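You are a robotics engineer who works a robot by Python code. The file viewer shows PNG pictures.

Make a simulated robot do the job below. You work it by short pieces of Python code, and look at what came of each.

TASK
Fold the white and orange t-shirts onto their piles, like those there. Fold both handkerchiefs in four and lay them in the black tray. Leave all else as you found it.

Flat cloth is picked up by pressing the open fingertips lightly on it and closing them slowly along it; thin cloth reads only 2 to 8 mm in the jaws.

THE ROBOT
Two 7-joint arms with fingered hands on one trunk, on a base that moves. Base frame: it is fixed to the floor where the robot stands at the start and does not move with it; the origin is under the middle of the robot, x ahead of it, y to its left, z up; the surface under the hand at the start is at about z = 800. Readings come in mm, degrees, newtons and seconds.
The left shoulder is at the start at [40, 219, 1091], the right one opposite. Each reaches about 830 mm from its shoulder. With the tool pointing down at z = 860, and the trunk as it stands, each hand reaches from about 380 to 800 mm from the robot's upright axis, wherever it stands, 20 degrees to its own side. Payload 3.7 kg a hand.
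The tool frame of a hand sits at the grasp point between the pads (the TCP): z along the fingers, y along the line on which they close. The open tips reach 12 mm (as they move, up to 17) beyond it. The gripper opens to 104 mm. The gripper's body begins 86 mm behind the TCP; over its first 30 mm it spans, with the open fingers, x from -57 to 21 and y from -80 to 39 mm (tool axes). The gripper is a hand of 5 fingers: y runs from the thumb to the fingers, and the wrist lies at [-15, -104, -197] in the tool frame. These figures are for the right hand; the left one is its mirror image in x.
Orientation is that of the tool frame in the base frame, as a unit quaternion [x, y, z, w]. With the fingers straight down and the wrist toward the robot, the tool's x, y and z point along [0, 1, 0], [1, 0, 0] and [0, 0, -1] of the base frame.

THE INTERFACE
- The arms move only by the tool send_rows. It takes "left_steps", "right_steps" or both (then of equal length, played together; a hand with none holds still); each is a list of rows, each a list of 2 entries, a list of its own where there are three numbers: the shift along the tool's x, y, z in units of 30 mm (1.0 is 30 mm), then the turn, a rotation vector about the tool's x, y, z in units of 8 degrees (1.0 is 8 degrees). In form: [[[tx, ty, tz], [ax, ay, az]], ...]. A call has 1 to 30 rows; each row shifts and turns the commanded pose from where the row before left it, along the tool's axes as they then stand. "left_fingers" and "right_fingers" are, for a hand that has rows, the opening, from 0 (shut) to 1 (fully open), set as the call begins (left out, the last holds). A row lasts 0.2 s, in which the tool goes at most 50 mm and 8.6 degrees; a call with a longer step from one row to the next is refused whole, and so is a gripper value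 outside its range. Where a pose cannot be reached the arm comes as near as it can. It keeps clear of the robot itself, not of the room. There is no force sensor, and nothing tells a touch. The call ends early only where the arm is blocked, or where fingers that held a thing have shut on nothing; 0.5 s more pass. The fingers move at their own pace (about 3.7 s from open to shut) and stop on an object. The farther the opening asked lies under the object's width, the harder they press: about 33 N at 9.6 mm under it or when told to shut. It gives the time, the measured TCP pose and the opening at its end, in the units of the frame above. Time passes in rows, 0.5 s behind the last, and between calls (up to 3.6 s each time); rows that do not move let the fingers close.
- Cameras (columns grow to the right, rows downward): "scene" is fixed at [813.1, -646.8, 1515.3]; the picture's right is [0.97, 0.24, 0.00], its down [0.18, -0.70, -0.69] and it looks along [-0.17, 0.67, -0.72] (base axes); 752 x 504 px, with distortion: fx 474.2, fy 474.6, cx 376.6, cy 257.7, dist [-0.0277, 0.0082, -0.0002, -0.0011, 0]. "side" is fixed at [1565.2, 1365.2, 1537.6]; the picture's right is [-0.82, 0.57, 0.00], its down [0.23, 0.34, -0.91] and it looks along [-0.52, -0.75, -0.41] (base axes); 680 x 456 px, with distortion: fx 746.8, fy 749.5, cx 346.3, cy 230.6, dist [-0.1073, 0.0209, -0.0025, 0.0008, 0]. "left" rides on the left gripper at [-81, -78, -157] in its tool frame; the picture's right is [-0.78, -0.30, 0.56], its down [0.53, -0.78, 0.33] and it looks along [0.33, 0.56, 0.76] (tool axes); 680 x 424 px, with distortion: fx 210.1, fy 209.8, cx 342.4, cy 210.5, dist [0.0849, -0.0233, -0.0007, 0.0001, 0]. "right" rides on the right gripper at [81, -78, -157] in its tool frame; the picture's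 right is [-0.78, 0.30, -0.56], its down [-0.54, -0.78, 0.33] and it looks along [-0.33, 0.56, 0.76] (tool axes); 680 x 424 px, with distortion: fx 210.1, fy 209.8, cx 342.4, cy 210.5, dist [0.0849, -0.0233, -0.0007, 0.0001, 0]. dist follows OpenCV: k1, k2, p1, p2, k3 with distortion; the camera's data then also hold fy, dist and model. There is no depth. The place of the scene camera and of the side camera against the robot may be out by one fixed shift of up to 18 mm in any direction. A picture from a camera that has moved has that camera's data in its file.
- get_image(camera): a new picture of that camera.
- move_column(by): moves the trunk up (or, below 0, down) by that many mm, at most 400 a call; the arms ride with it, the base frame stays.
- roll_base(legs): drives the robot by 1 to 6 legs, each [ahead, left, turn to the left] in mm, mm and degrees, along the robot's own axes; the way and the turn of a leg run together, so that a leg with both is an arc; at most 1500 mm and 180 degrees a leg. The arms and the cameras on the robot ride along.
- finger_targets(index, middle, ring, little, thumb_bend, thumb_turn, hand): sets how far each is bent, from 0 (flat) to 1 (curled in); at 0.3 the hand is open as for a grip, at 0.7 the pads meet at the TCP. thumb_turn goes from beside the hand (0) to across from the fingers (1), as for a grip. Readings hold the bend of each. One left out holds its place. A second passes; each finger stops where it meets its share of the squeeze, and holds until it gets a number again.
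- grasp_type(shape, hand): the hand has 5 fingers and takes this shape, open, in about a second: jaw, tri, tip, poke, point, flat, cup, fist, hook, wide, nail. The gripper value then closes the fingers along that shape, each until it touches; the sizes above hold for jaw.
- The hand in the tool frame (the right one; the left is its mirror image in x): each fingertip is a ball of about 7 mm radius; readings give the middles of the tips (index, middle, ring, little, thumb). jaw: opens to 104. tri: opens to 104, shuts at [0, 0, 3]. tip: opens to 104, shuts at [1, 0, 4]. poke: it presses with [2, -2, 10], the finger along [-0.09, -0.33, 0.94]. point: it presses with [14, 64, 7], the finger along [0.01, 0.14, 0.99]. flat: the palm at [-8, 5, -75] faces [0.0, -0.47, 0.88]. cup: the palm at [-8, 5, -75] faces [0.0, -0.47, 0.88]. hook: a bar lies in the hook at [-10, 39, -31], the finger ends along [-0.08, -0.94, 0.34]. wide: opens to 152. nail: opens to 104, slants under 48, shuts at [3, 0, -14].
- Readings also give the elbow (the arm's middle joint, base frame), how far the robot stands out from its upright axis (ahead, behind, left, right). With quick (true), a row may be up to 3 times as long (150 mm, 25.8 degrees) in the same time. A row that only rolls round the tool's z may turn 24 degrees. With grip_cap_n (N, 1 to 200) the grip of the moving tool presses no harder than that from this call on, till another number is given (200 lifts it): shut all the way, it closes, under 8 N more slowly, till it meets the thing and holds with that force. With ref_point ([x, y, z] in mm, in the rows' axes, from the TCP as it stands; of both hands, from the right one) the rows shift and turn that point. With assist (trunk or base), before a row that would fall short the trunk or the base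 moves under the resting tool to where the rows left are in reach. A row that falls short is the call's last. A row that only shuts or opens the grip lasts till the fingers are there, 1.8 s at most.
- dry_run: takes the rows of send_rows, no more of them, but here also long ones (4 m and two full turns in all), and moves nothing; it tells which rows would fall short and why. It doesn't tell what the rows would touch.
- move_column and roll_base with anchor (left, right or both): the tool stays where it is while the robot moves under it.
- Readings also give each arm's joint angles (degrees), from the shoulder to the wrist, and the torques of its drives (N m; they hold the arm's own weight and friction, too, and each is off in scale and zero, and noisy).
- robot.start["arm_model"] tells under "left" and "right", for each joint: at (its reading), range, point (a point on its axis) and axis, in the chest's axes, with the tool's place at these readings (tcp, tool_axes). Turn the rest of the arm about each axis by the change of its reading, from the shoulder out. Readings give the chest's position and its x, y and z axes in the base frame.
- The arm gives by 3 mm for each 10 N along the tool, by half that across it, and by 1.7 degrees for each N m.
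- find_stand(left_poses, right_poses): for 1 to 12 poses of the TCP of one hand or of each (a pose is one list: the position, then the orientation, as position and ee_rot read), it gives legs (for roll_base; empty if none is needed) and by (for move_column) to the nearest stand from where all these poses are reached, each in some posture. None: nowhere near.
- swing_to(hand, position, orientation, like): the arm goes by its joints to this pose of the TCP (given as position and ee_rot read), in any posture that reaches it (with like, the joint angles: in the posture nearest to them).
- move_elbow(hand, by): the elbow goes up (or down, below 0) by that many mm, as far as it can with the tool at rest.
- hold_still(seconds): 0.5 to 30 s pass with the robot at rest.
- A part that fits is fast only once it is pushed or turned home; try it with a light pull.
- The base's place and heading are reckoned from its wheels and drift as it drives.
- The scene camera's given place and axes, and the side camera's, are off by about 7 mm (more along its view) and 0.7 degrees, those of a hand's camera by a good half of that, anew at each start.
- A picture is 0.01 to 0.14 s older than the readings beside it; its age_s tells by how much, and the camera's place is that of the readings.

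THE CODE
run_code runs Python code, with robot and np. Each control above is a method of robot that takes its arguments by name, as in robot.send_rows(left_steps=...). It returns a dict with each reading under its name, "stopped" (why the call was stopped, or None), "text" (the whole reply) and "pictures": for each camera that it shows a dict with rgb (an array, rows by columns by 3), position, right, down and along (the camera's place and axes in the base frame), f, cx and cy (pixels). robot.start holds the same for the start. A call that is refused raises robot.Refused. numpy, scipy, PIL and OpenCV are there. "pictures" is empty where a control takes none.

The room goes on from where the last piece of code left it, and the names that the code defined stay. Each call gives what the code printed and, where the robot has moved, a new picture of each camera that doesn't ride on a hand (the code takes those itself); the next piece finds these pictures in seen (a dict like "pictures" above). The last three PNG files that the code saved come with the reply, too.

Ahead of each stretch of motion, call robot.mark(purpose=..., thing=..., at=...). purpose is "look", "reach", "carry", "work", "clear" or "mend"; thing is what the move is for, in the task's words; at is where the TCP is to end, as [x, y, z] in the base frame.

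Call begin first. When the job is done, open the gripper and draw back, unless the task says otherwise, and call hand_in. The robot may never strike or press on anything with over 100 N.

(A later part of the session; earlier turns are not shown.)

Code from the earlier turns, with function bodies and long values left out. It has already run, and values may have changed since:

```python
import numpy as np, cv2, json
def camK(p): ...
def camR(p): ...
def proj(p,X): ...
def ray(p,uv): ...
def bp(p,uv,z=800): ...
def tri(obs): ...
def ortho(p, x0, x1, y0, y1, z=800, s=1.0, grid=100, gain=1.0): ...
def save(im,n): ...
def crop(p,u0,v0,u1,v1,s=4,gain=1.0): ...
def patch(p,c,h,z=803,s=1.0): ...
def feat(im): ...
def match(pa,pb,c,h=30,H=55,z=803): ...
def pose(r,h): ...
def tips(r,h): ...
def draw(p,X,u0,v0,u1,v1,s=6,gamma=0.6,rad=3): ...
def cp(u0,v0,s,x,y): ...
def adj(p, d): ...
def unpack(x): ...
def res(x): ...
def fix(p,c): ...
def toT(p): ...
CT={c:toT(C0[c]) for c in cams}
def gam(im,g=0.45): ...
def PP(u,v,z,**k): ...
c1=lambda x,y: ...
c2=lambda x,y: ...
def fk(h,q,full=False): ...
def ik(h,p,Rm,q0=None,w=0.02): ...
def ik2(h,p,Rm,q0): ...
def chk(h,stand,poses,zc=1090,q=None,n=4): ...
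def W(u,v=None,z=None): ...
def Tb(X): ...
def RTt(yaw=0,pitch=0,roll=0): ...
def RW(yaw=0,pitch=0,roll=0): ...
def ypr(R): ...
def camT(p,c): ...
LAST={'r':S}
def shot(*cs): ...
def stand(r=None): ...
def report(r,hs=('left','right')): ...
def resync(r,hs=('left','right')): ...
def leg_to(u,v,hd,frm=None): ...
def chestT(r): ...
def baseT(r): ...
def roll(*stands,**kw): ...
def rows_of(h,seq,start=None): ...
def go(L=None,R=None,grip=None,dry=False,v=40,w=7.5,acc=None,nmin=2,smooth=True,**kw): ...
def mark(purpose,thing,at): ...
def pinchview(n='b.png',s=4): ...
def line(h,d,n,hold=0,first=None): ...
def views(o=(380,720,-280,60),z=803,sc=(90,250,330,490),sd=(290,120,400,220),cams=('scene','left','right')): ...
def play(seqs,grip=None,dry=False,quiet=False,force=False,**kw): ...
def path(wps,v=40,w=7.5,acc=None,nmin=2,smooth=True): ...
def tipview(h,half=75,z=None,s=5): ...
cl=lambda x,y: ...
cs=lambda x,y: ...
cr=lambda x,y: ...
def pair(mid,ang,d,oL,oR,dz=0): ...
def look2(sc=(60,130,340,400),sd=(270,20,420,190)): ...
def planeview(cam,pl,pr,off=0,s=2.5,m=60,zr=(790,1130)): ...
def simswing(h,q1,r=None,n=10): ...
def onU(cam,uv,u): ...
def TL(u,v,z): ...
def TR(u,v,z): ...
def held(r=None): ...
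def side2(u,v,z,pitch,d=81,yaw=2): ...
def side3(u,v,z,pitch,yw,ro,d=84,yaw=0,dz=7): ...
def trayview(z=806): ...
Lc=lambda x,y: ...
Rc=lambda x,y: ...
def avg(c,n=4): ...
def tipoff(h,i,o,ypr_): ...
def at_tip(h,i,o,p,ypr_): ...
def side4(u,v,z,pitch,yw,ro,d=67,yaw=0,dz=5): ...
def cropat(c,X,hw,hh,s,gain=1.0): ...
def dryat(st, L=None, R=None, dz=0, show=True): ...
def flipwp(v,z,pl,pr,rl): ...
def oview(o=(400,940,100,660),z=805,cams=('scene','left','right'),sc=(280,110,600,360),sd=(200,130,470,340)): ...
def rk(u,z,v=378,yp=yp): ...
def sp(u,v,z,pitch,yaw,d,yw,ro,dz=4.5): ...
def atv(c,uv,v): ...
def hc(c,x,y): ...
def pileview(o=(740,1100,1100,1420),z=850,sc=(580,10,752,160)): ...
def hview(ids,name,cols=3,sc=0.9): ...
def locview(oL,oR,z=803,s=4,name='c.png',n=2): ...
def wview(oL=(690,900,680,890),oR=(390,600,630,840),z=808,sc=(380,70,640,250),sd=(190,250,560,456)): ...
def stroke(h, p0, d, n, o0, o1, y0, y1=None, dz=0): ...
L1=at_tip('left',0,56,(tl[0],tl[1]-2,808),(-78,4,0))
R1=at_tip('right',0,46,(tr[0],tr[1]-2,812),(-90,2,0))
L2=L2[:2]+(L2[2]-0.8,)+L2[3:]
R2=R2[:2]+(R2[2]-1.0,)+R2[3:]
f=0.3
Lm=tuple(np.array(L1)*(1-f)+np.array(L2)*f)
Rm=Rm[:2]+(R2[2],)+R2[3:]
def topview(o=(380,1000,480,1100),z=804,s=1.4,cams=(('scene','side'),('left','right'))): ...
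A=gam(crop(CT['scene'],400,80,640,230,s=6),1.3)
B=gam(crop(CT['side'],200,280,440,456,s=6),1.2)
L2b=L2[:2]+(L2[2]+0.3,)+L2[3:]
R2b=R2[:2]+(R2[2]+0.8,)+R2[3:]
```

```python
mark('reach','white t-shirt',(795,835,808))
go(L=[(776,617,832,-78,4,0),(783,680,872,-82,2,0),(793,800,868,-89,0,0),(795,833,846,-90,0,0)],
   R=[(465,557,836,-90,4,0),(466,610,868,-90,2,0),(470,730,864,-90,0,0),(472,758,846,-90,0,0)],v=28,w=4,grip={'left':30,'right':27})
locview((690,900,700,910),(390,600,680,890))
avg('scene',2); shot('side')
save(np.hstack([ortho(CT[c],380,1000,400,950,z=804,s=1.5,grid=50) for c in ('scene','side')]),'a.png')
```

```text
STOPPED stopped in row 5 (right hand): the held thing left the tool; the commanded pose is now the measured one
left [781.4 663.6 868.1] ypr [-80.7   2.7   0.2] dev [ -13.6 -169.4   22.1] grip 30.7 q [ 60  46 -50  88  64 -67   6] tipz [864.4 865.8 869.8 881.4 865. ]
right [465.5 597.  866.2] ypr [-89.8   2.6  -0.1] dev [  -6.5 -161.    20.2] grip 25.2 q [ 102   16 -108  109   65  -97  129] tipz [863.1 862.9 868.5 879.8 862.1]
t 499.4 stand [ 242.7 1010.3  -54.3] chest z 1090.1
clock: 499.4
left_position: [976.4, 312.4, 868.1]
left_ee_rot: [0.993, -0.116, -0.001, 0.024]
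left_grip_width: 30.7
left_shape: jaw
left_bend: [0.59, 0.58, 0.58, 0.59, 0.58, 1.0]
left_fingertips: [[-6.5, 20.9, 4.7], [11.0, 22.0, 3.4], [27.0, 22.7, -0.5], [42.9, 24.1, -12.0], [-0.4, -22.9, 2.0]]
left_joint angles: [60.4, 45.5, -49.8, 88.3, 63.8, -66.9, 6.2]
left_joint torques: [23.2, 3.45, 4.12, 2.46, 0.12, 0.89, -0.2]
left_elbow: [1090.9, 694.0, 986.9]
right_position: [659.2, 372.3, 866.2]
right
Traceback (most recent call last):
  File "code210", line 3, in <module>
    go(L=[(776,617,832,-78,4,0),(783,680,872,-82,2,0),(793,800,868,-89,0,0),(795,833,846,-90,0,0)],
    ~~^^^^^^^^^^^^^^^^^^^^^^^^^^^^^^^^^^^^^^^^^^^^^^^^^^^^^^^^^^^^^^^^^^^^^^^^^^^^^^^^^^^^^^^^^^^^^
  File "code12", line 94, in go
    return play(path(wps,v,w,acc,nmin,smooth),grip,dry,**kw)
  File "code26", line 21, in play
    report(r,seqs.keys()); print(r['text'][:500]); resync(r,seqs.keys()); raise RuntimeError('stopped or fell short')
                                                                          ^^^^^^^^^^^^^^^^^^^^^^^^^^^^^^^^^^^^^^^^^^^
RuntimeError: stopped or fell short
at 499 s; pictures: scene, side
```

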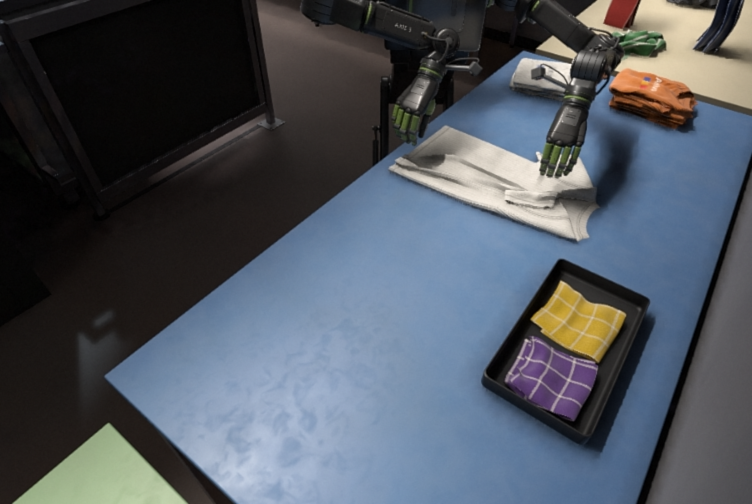

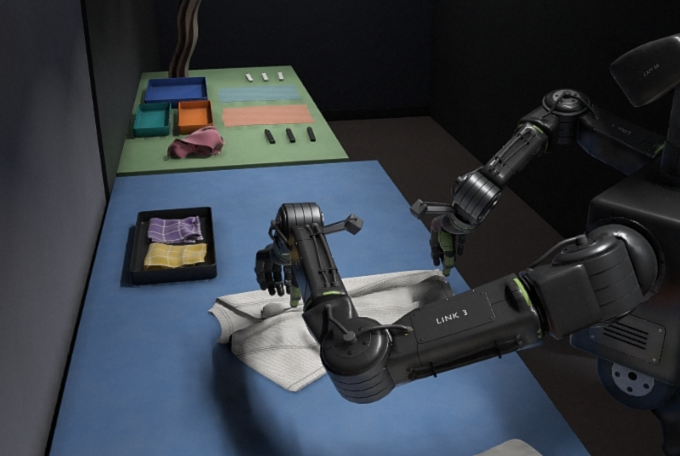

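```python
go(L=[(793,800,866,-89,0,0),(795,833,846,-90,0,0)],
   R=[(470,730,864,-90,0,0),(472,758,846,-90,0,0)],v=32,w=4,grip={'left':30,'right':27})
locview((690,900,700,910),(390,600,680,890))
avg('scene',2); shot('side')
save(np.hstack([ortho(CT[c],380,1000,400,950,z=804,s=1.5,grid=50) for c in ('scene','side')]),'a.png')
for h in ('left','right'): print(h,np.array([Tb(t) for t in tips(LAST['r'],h)]).round(1).tolist())
```

```text
left [794.3 833.2 845.9] ypr [-89.9  -0.    0.1] dev [-0.7  0.2 -0.1] grip 30.7 q [ 42  75 -43 105  87 -57 -13] tipz [841.2 842.5 846.4 858.  843.9]
right [472.2 757.6 845.2] ypr [-90.  -0.   0.] dev [ 0.2 -0.4 -0.8] grip 27.0 q [  93   -4 -102  113   71 -111  151] tipz [841.2 840.9 846.5 857.7 842.1]
t 501.5 stand [ 242.7 1010.3  -54.3] chest z 1091.6
left [[787.8, 812.3, 841.2], [805.3, 811.2, 842.5], [821.3, 810.6, 846.4], [837.2, 809.2, 858.0], [793.8, 856.1, 843.9]]
right [[478.7, 738.2, 841.2], [461.4, 736.6, 840.9], [444.4, 737.0, 846.5], [429.0, 733.9, 857.7], [472.1, 779.8, 842.1]]
at 501 s; pictures: scene, side, c.png, b.png, a.png
```

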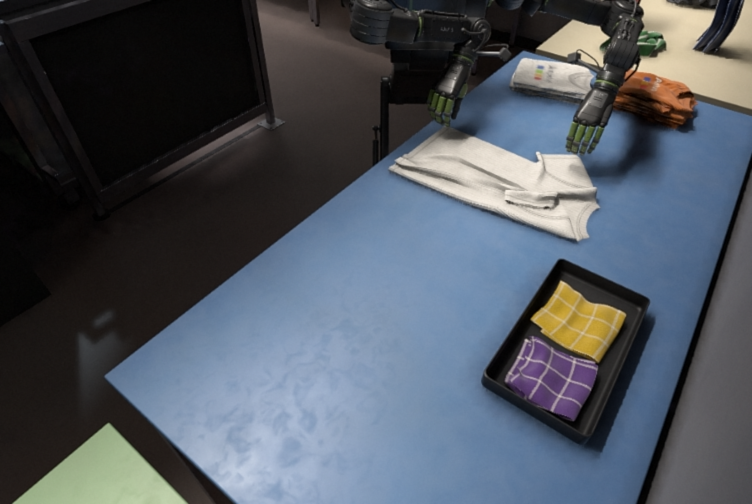

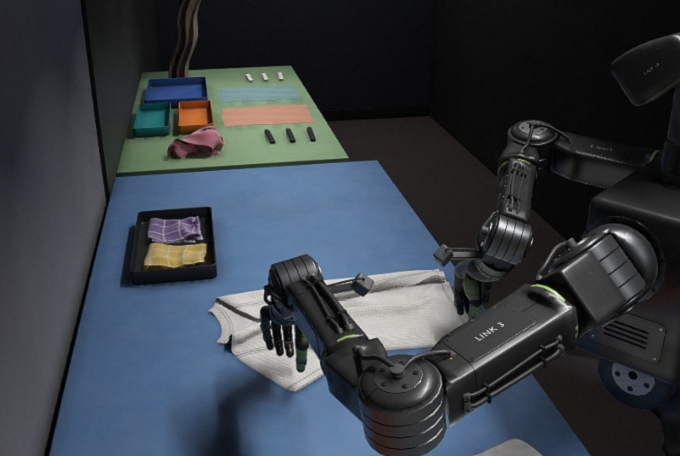

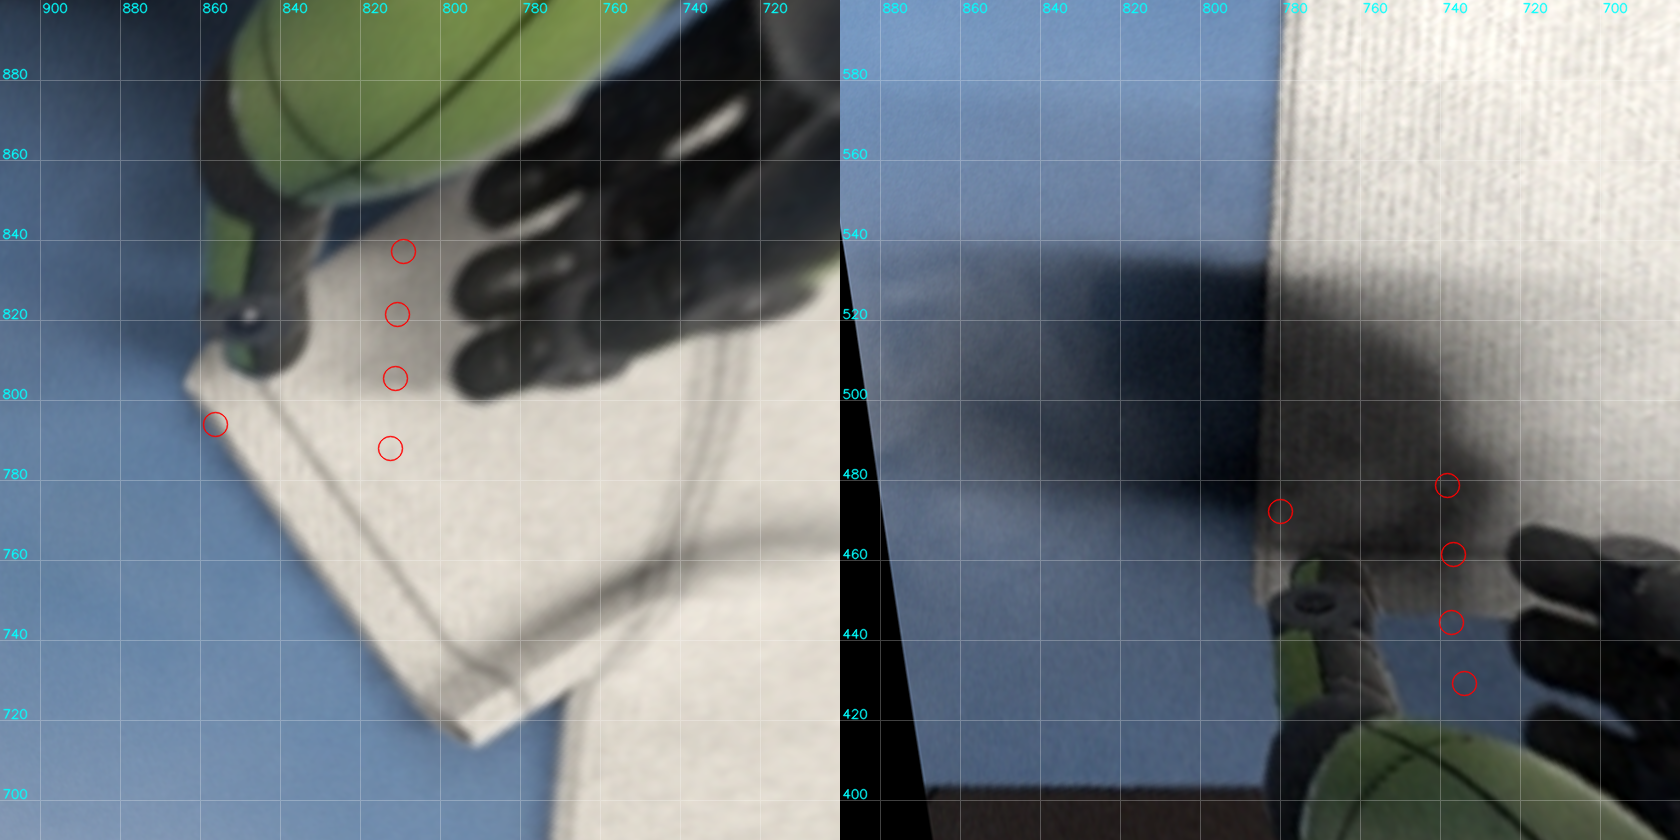

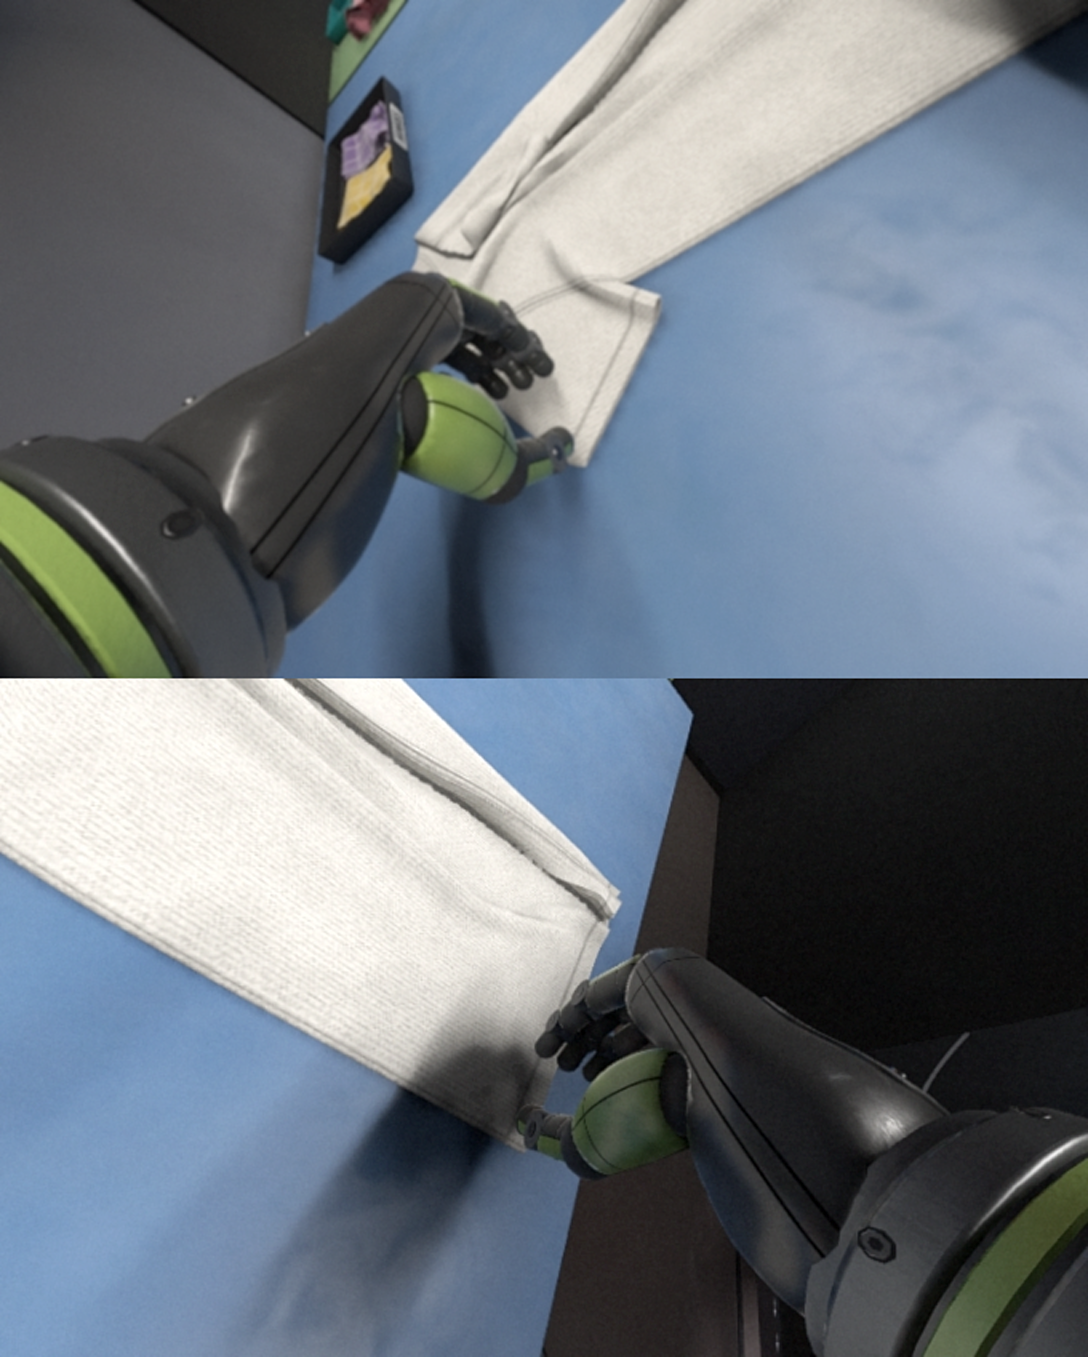

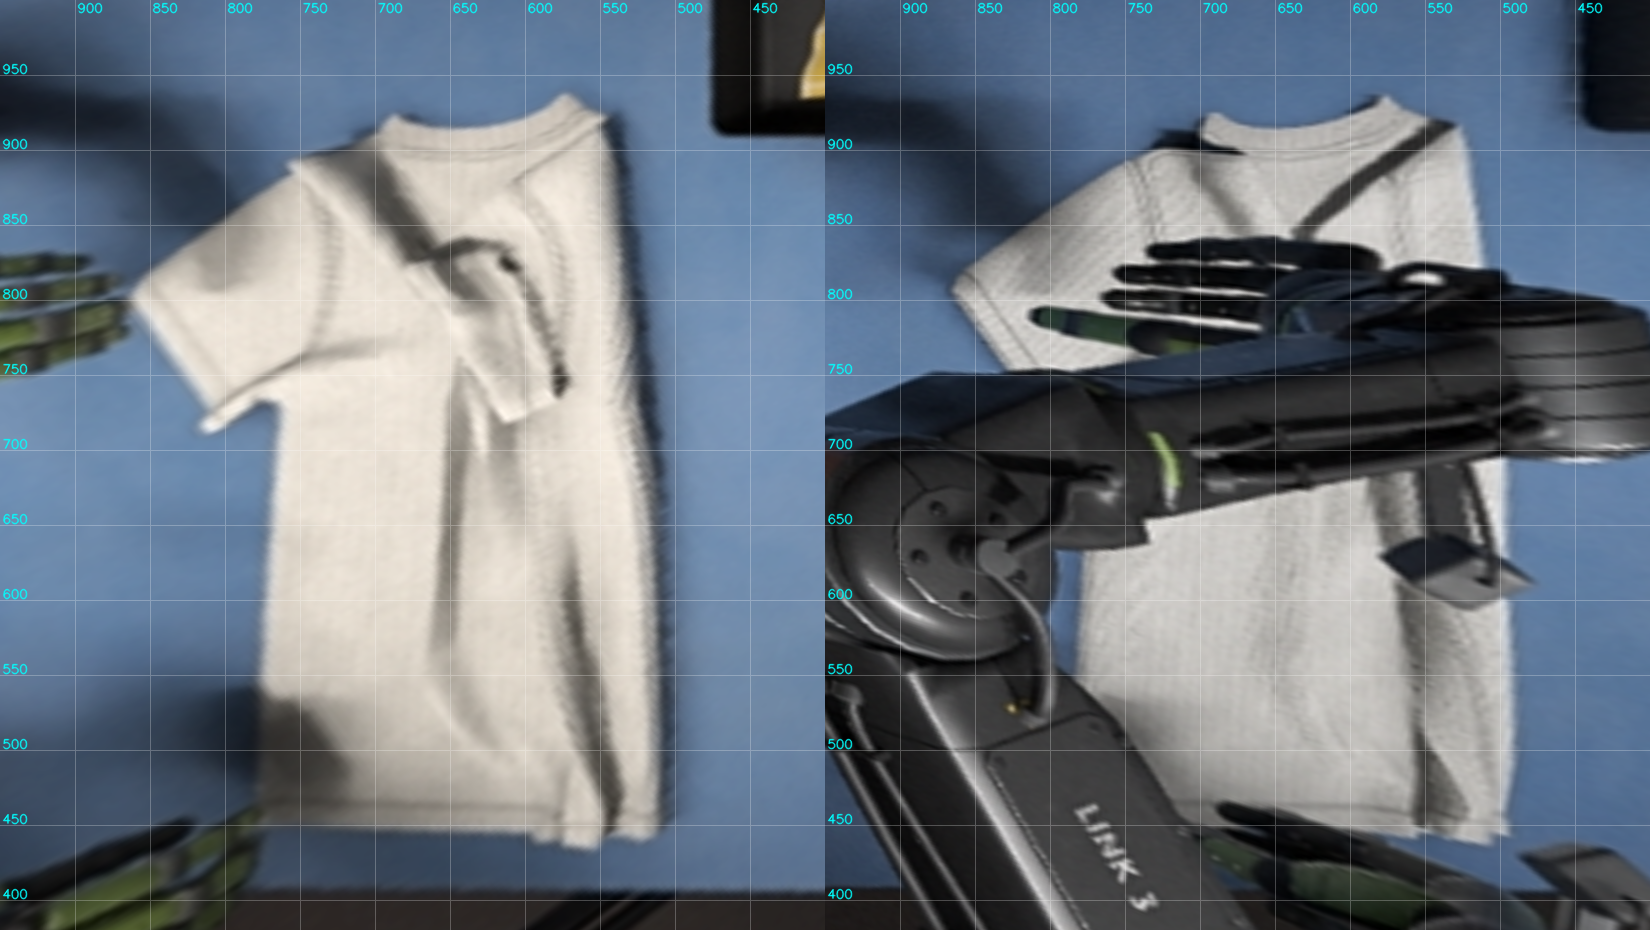

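```python
go(L=[(802,827,824,-90,0,0),(802,827,808.5,-90,1,0)],R=[(471,758,826,-90,0,0),(471,758,810.5,-90,1,0)],v=10,grip={'left':34})
locview((690,900,700,910),(390,600,680,890))
```

```text
left [801.7 827.  811.5] ypr [-89.9   0.9  -0. ] dev [-0.3  0.   3. ] grip 34.5 q [ 39  73 -44 101  86 -52 -16] tipz [808.1 808.3 812.  824.3 807.8]
right [471.2 757.5 814.2] ypr [-90.1   1.    0.3] dev [ 0.2 -0.5  3.7] grip 27.5 q [  85   -4 -102  112   62 -115  150] tipz [810.6 810.2 815.7 826.9 810.7]
t 503.1 stand [ 242.7 1010.3  -54.3] chest z 1090.9
at 503 s; pictures: scene, side, c.png, b.png
```

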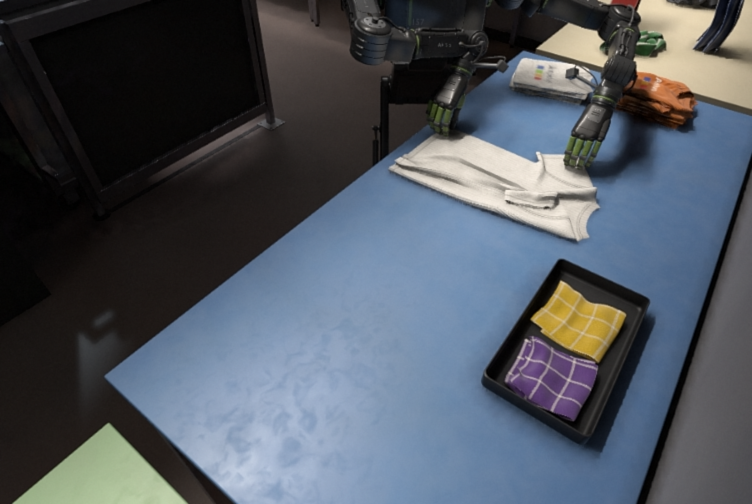

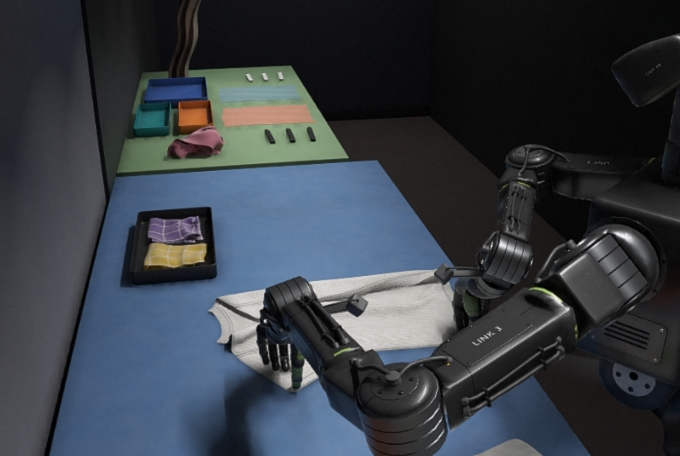

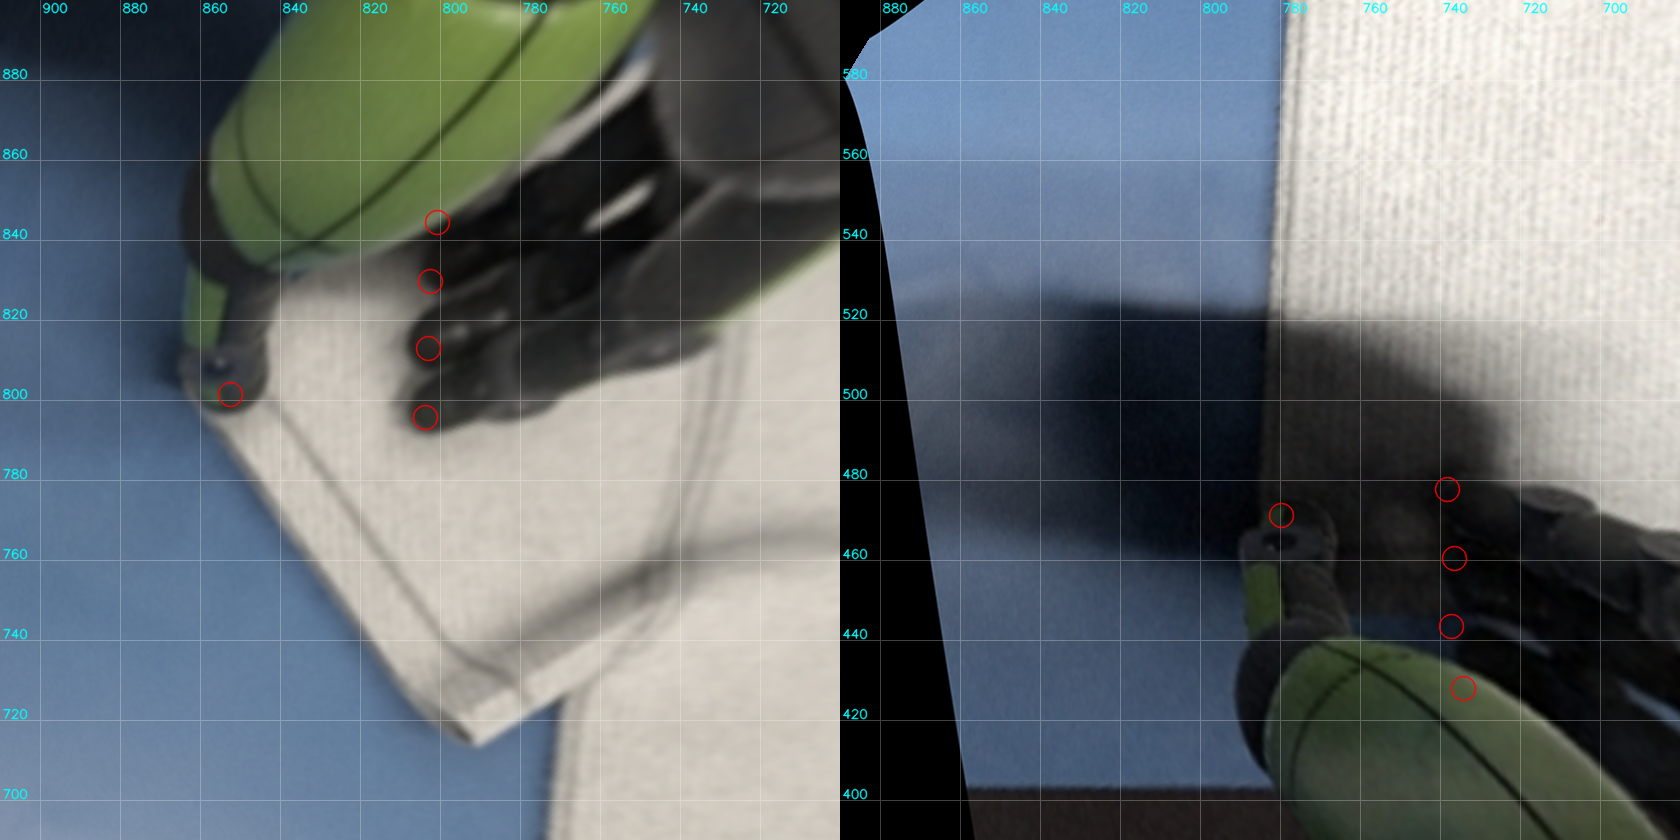

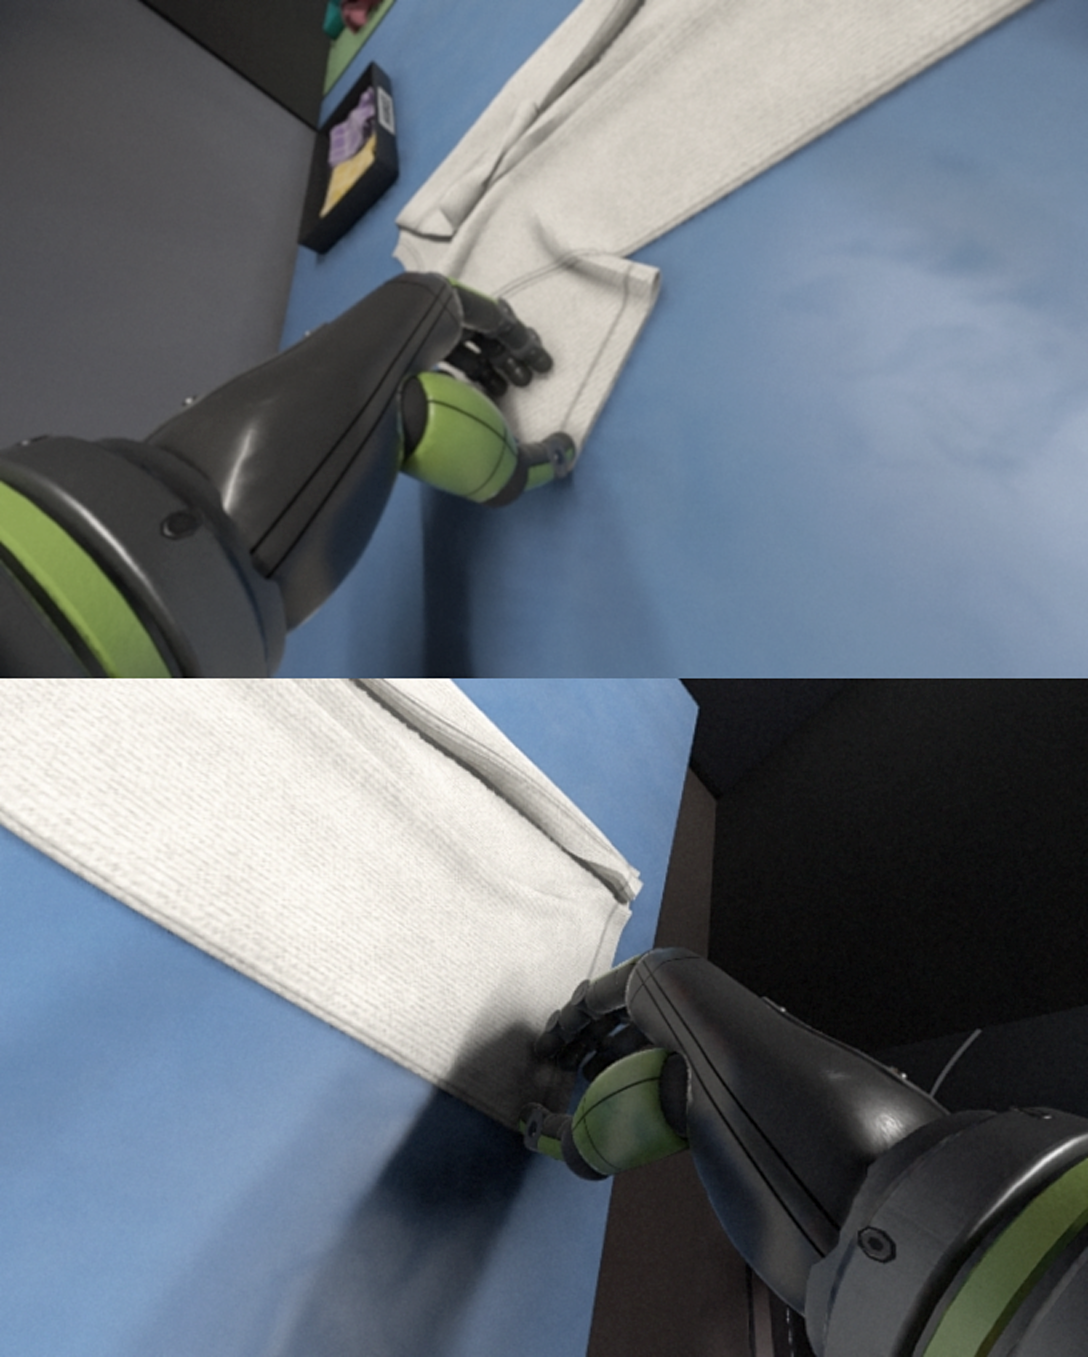

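```python
mark('work','white t-shirt',(795,610,826))
play({'left':line('left',(0,0,0),7,hold=3,first=(0,0,-1.5)),'right':line('right',(0,-6,0),7,hold=3,first=(0,0,-0.7))},grip=0)
held()
go(L=[(800,836,820,-89,0,0),(794,868,824,-86,0,0)],R=[(471,753,820,-90,0,0),(469,760,826,-90,-2,0)],v=12)
held()
topview(o=(380,1000,400,1020))
```

```text
left [801.9 827.  811.3] ypr [-89.9   1.1   0.1] dev [-0.1 -0.   4.3] grip 0.0 q [ 39  73 -44 101  86 -52 -16] tipz [807.4 806.9 810.8 823.2 808. ]
right [471.1 752.5 814.2] ypr [-90.1   1.1   0.3] dev [0.1 0.5 4.4] grip 0.0 q [  84   -3 -101  112   61 -115  149] tipz [811.1 810.1 814.5 826.1 810.6]
t 505.6 stand [ 242.7 1010.3  -54.3] chest z 1091.4
left [[-7.2, 3.6, 4.0], [11.2, 0.9, 4.4], [0.2, -7.5, 3.2]]
right [[7.4, 3.0, 3.2], [-11.4, 3.6, 4.1], [-1.3, -7.7, 3.4]]
left [793.5 867.9 824.3] ypr [-86.    0.1  -0.1] dev [-0.5 -0.1  0.3] grip 0.0 q [ 35  83 -44 110  88 -47 -10] tipz [819.  819.9 823.7 836.  821.1]
right [468.8 759.5 826.1] ypr [-90.   -1.5   0.2] dev [-0.2 -0.5  0.1] grip 0.0 q [  84   -2  -98  113   63 -116  148] tipz [822.7 820.5 826.5 838.  823.5]
t 507.4 stand [ 242.7 1010.3  -54.3] chest z 1091.4
left [[-7.4, 3.6, 5.3], [11.2, 0.9, 4.4], [0.4, -6.3, 3.2]]
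right [[6.2, 0.3, 3.4], [-11.4, 4.3, 5.5], [-2.1, -3.0, 2.7]]
at 507 s; pictures: scene, side, a.png, c.png
```

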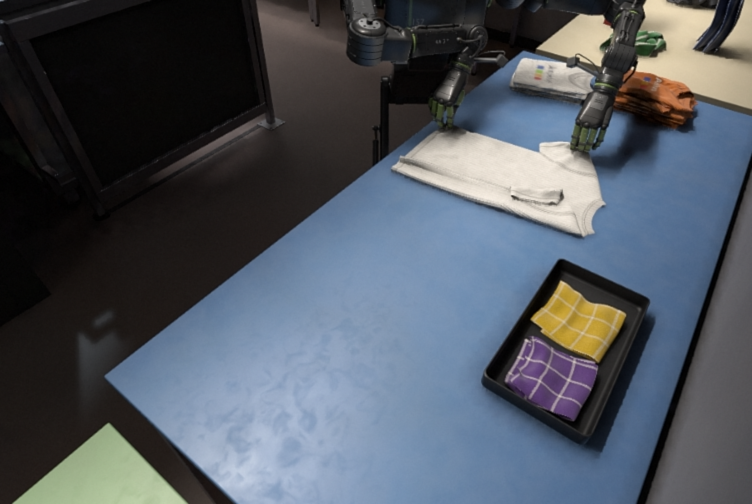

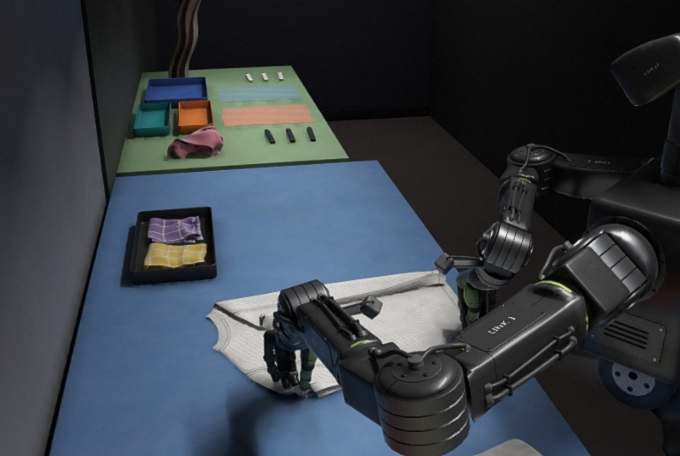

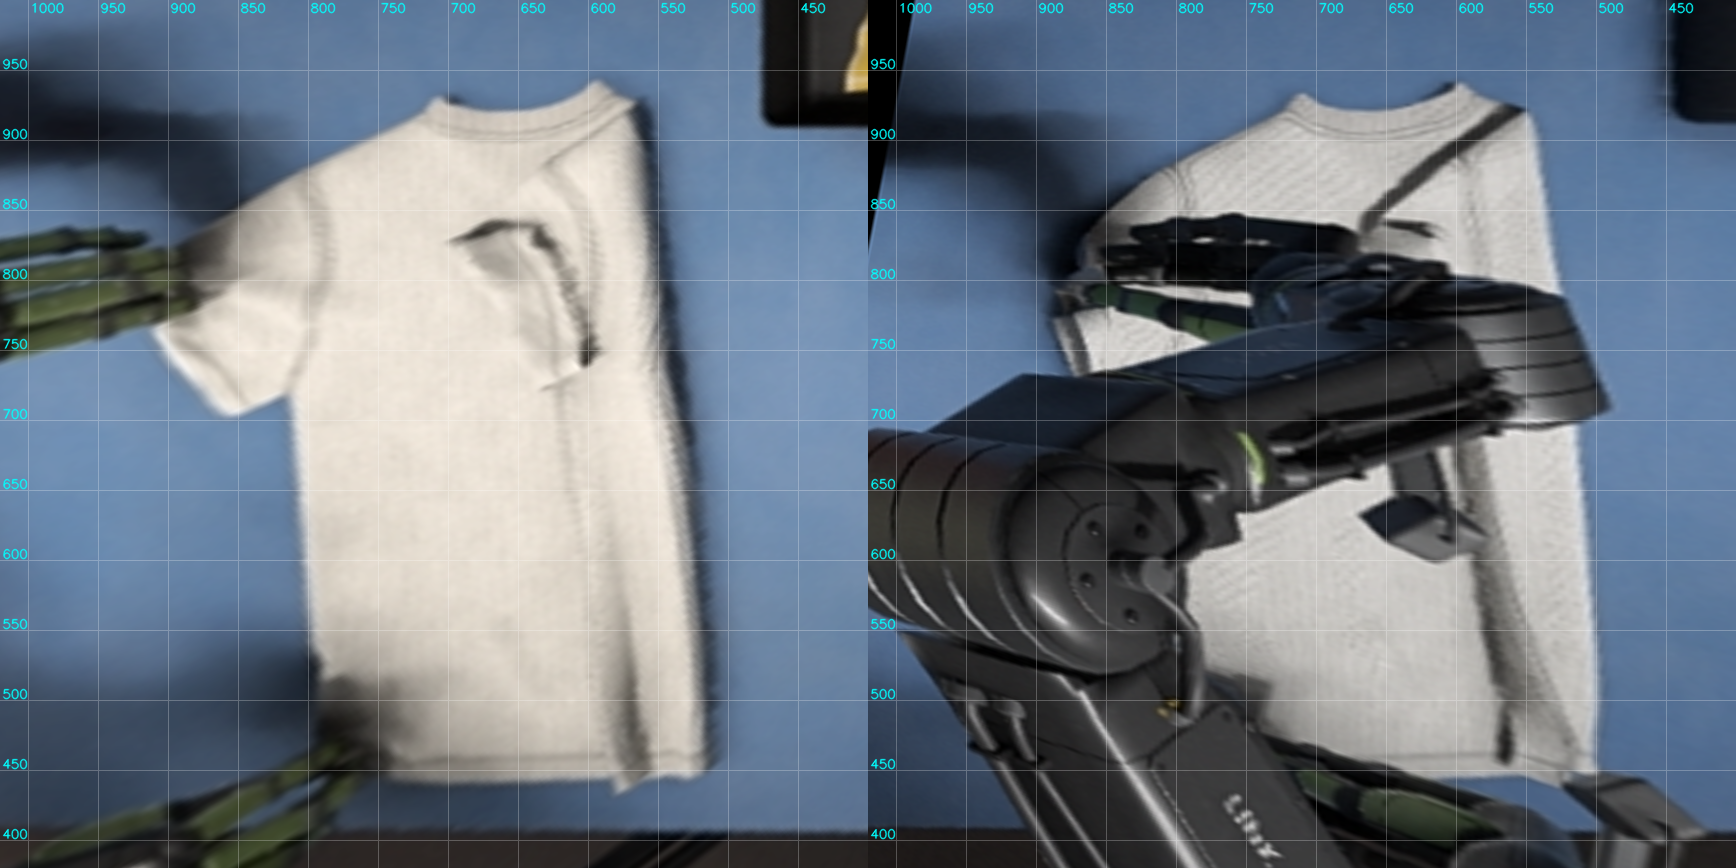

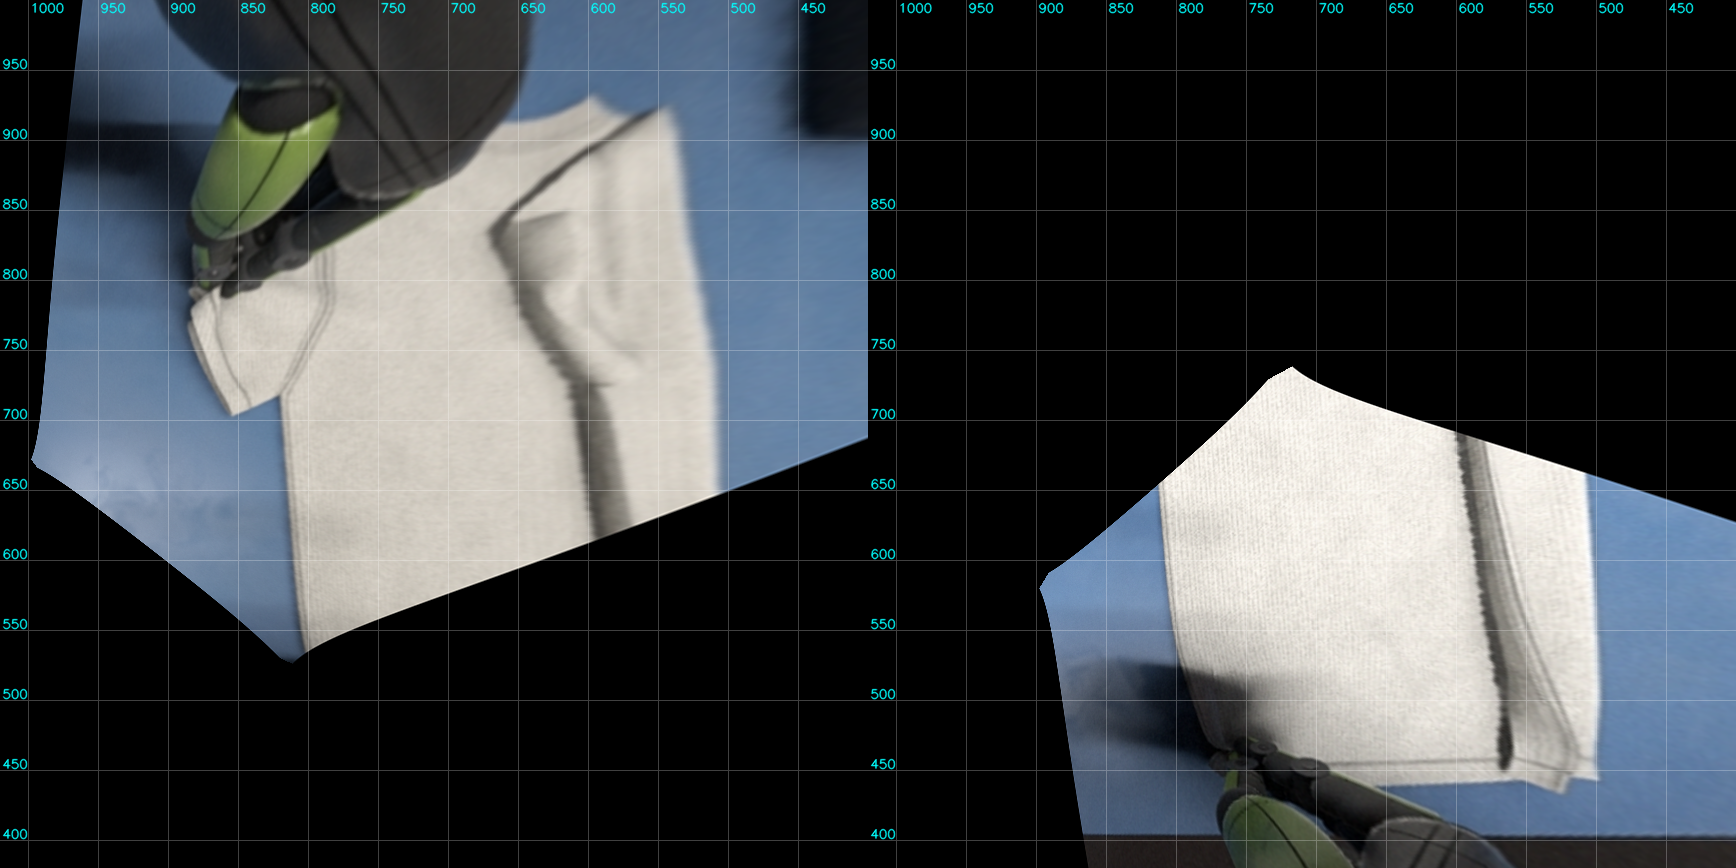

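```python
nn=np.array([-0.087,0.996])
def fp(P,a,z,y,du=0): q=np.array(P,float)+a*nn+du*np.array([0.996,0.087]); return (q[0],q[1],z)+tuple(y)
PL=(805,741); PR=(473,712)
print(fp(PL,127,824,()),fp(PR,48,826,()))
aL=[(108,876,-3,1),(63,917,-6,2),(4,932,-9,3),(-52,916,-12,2),(-92,876,-12,1),(-108,850,-10,0),(-113,836,-8,0)]
aR=[(35,848,-4,-1),(17,862,-7,-2),(-4,867,-10,-2),(-20,861,-12,-2),(-29,849,-12,-1),(-32,838,-10,0),(-33,828,-8,0)]
go(L=[fp(PL,a,z,(-85,p,0),du) for a,z,p,du in aL],R=[fp(PR,a,z,(-88,p,0),du) for a,z,p,du in aR],v=26,w=4)
held()
wview(oL=(700,910,530,740),oR=(400,610,560,770),sc=(370,110,630,290),sd=(180,230,500,400))
```

```text
(np.float64(793.951), np.float64(867.492), 824) (np.float64(468.824), np.float64(759.808), 826)
left [814.8 628.3 836. ] ypr [-85.1  -8.2   0.2] dev [-0.  -0.2  0. ] grip 0.0 q [ 68  31 -51  59  65 -74 -12] tipz [830.2 831.6 835.5 847.5 833.2]
right [476.  678.  827.8] ypr [-88.   -7.9   0.3] dev [ 0.1 -1.1 -0.2] grip 0.0 q [  94   11 -104  110   68  -97  134] tipz [827.6 821.3 828.2 839.2 827.3]
t 511.0 stand [ 242.7 1010.3  -54.3] chest z 1091.0
left [[-7.4, 3.6, 5.3], [11.2, 0.9, 4.4], [0.1, -5.5, 3.6]]
right [[5.4, -5.1, 0.9], [-10.7, 6.3, 5.6], [-3.2, 2.2, 0.2]]
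at 511 s; pictures: scene, side, c.png, b.png, a.png
```

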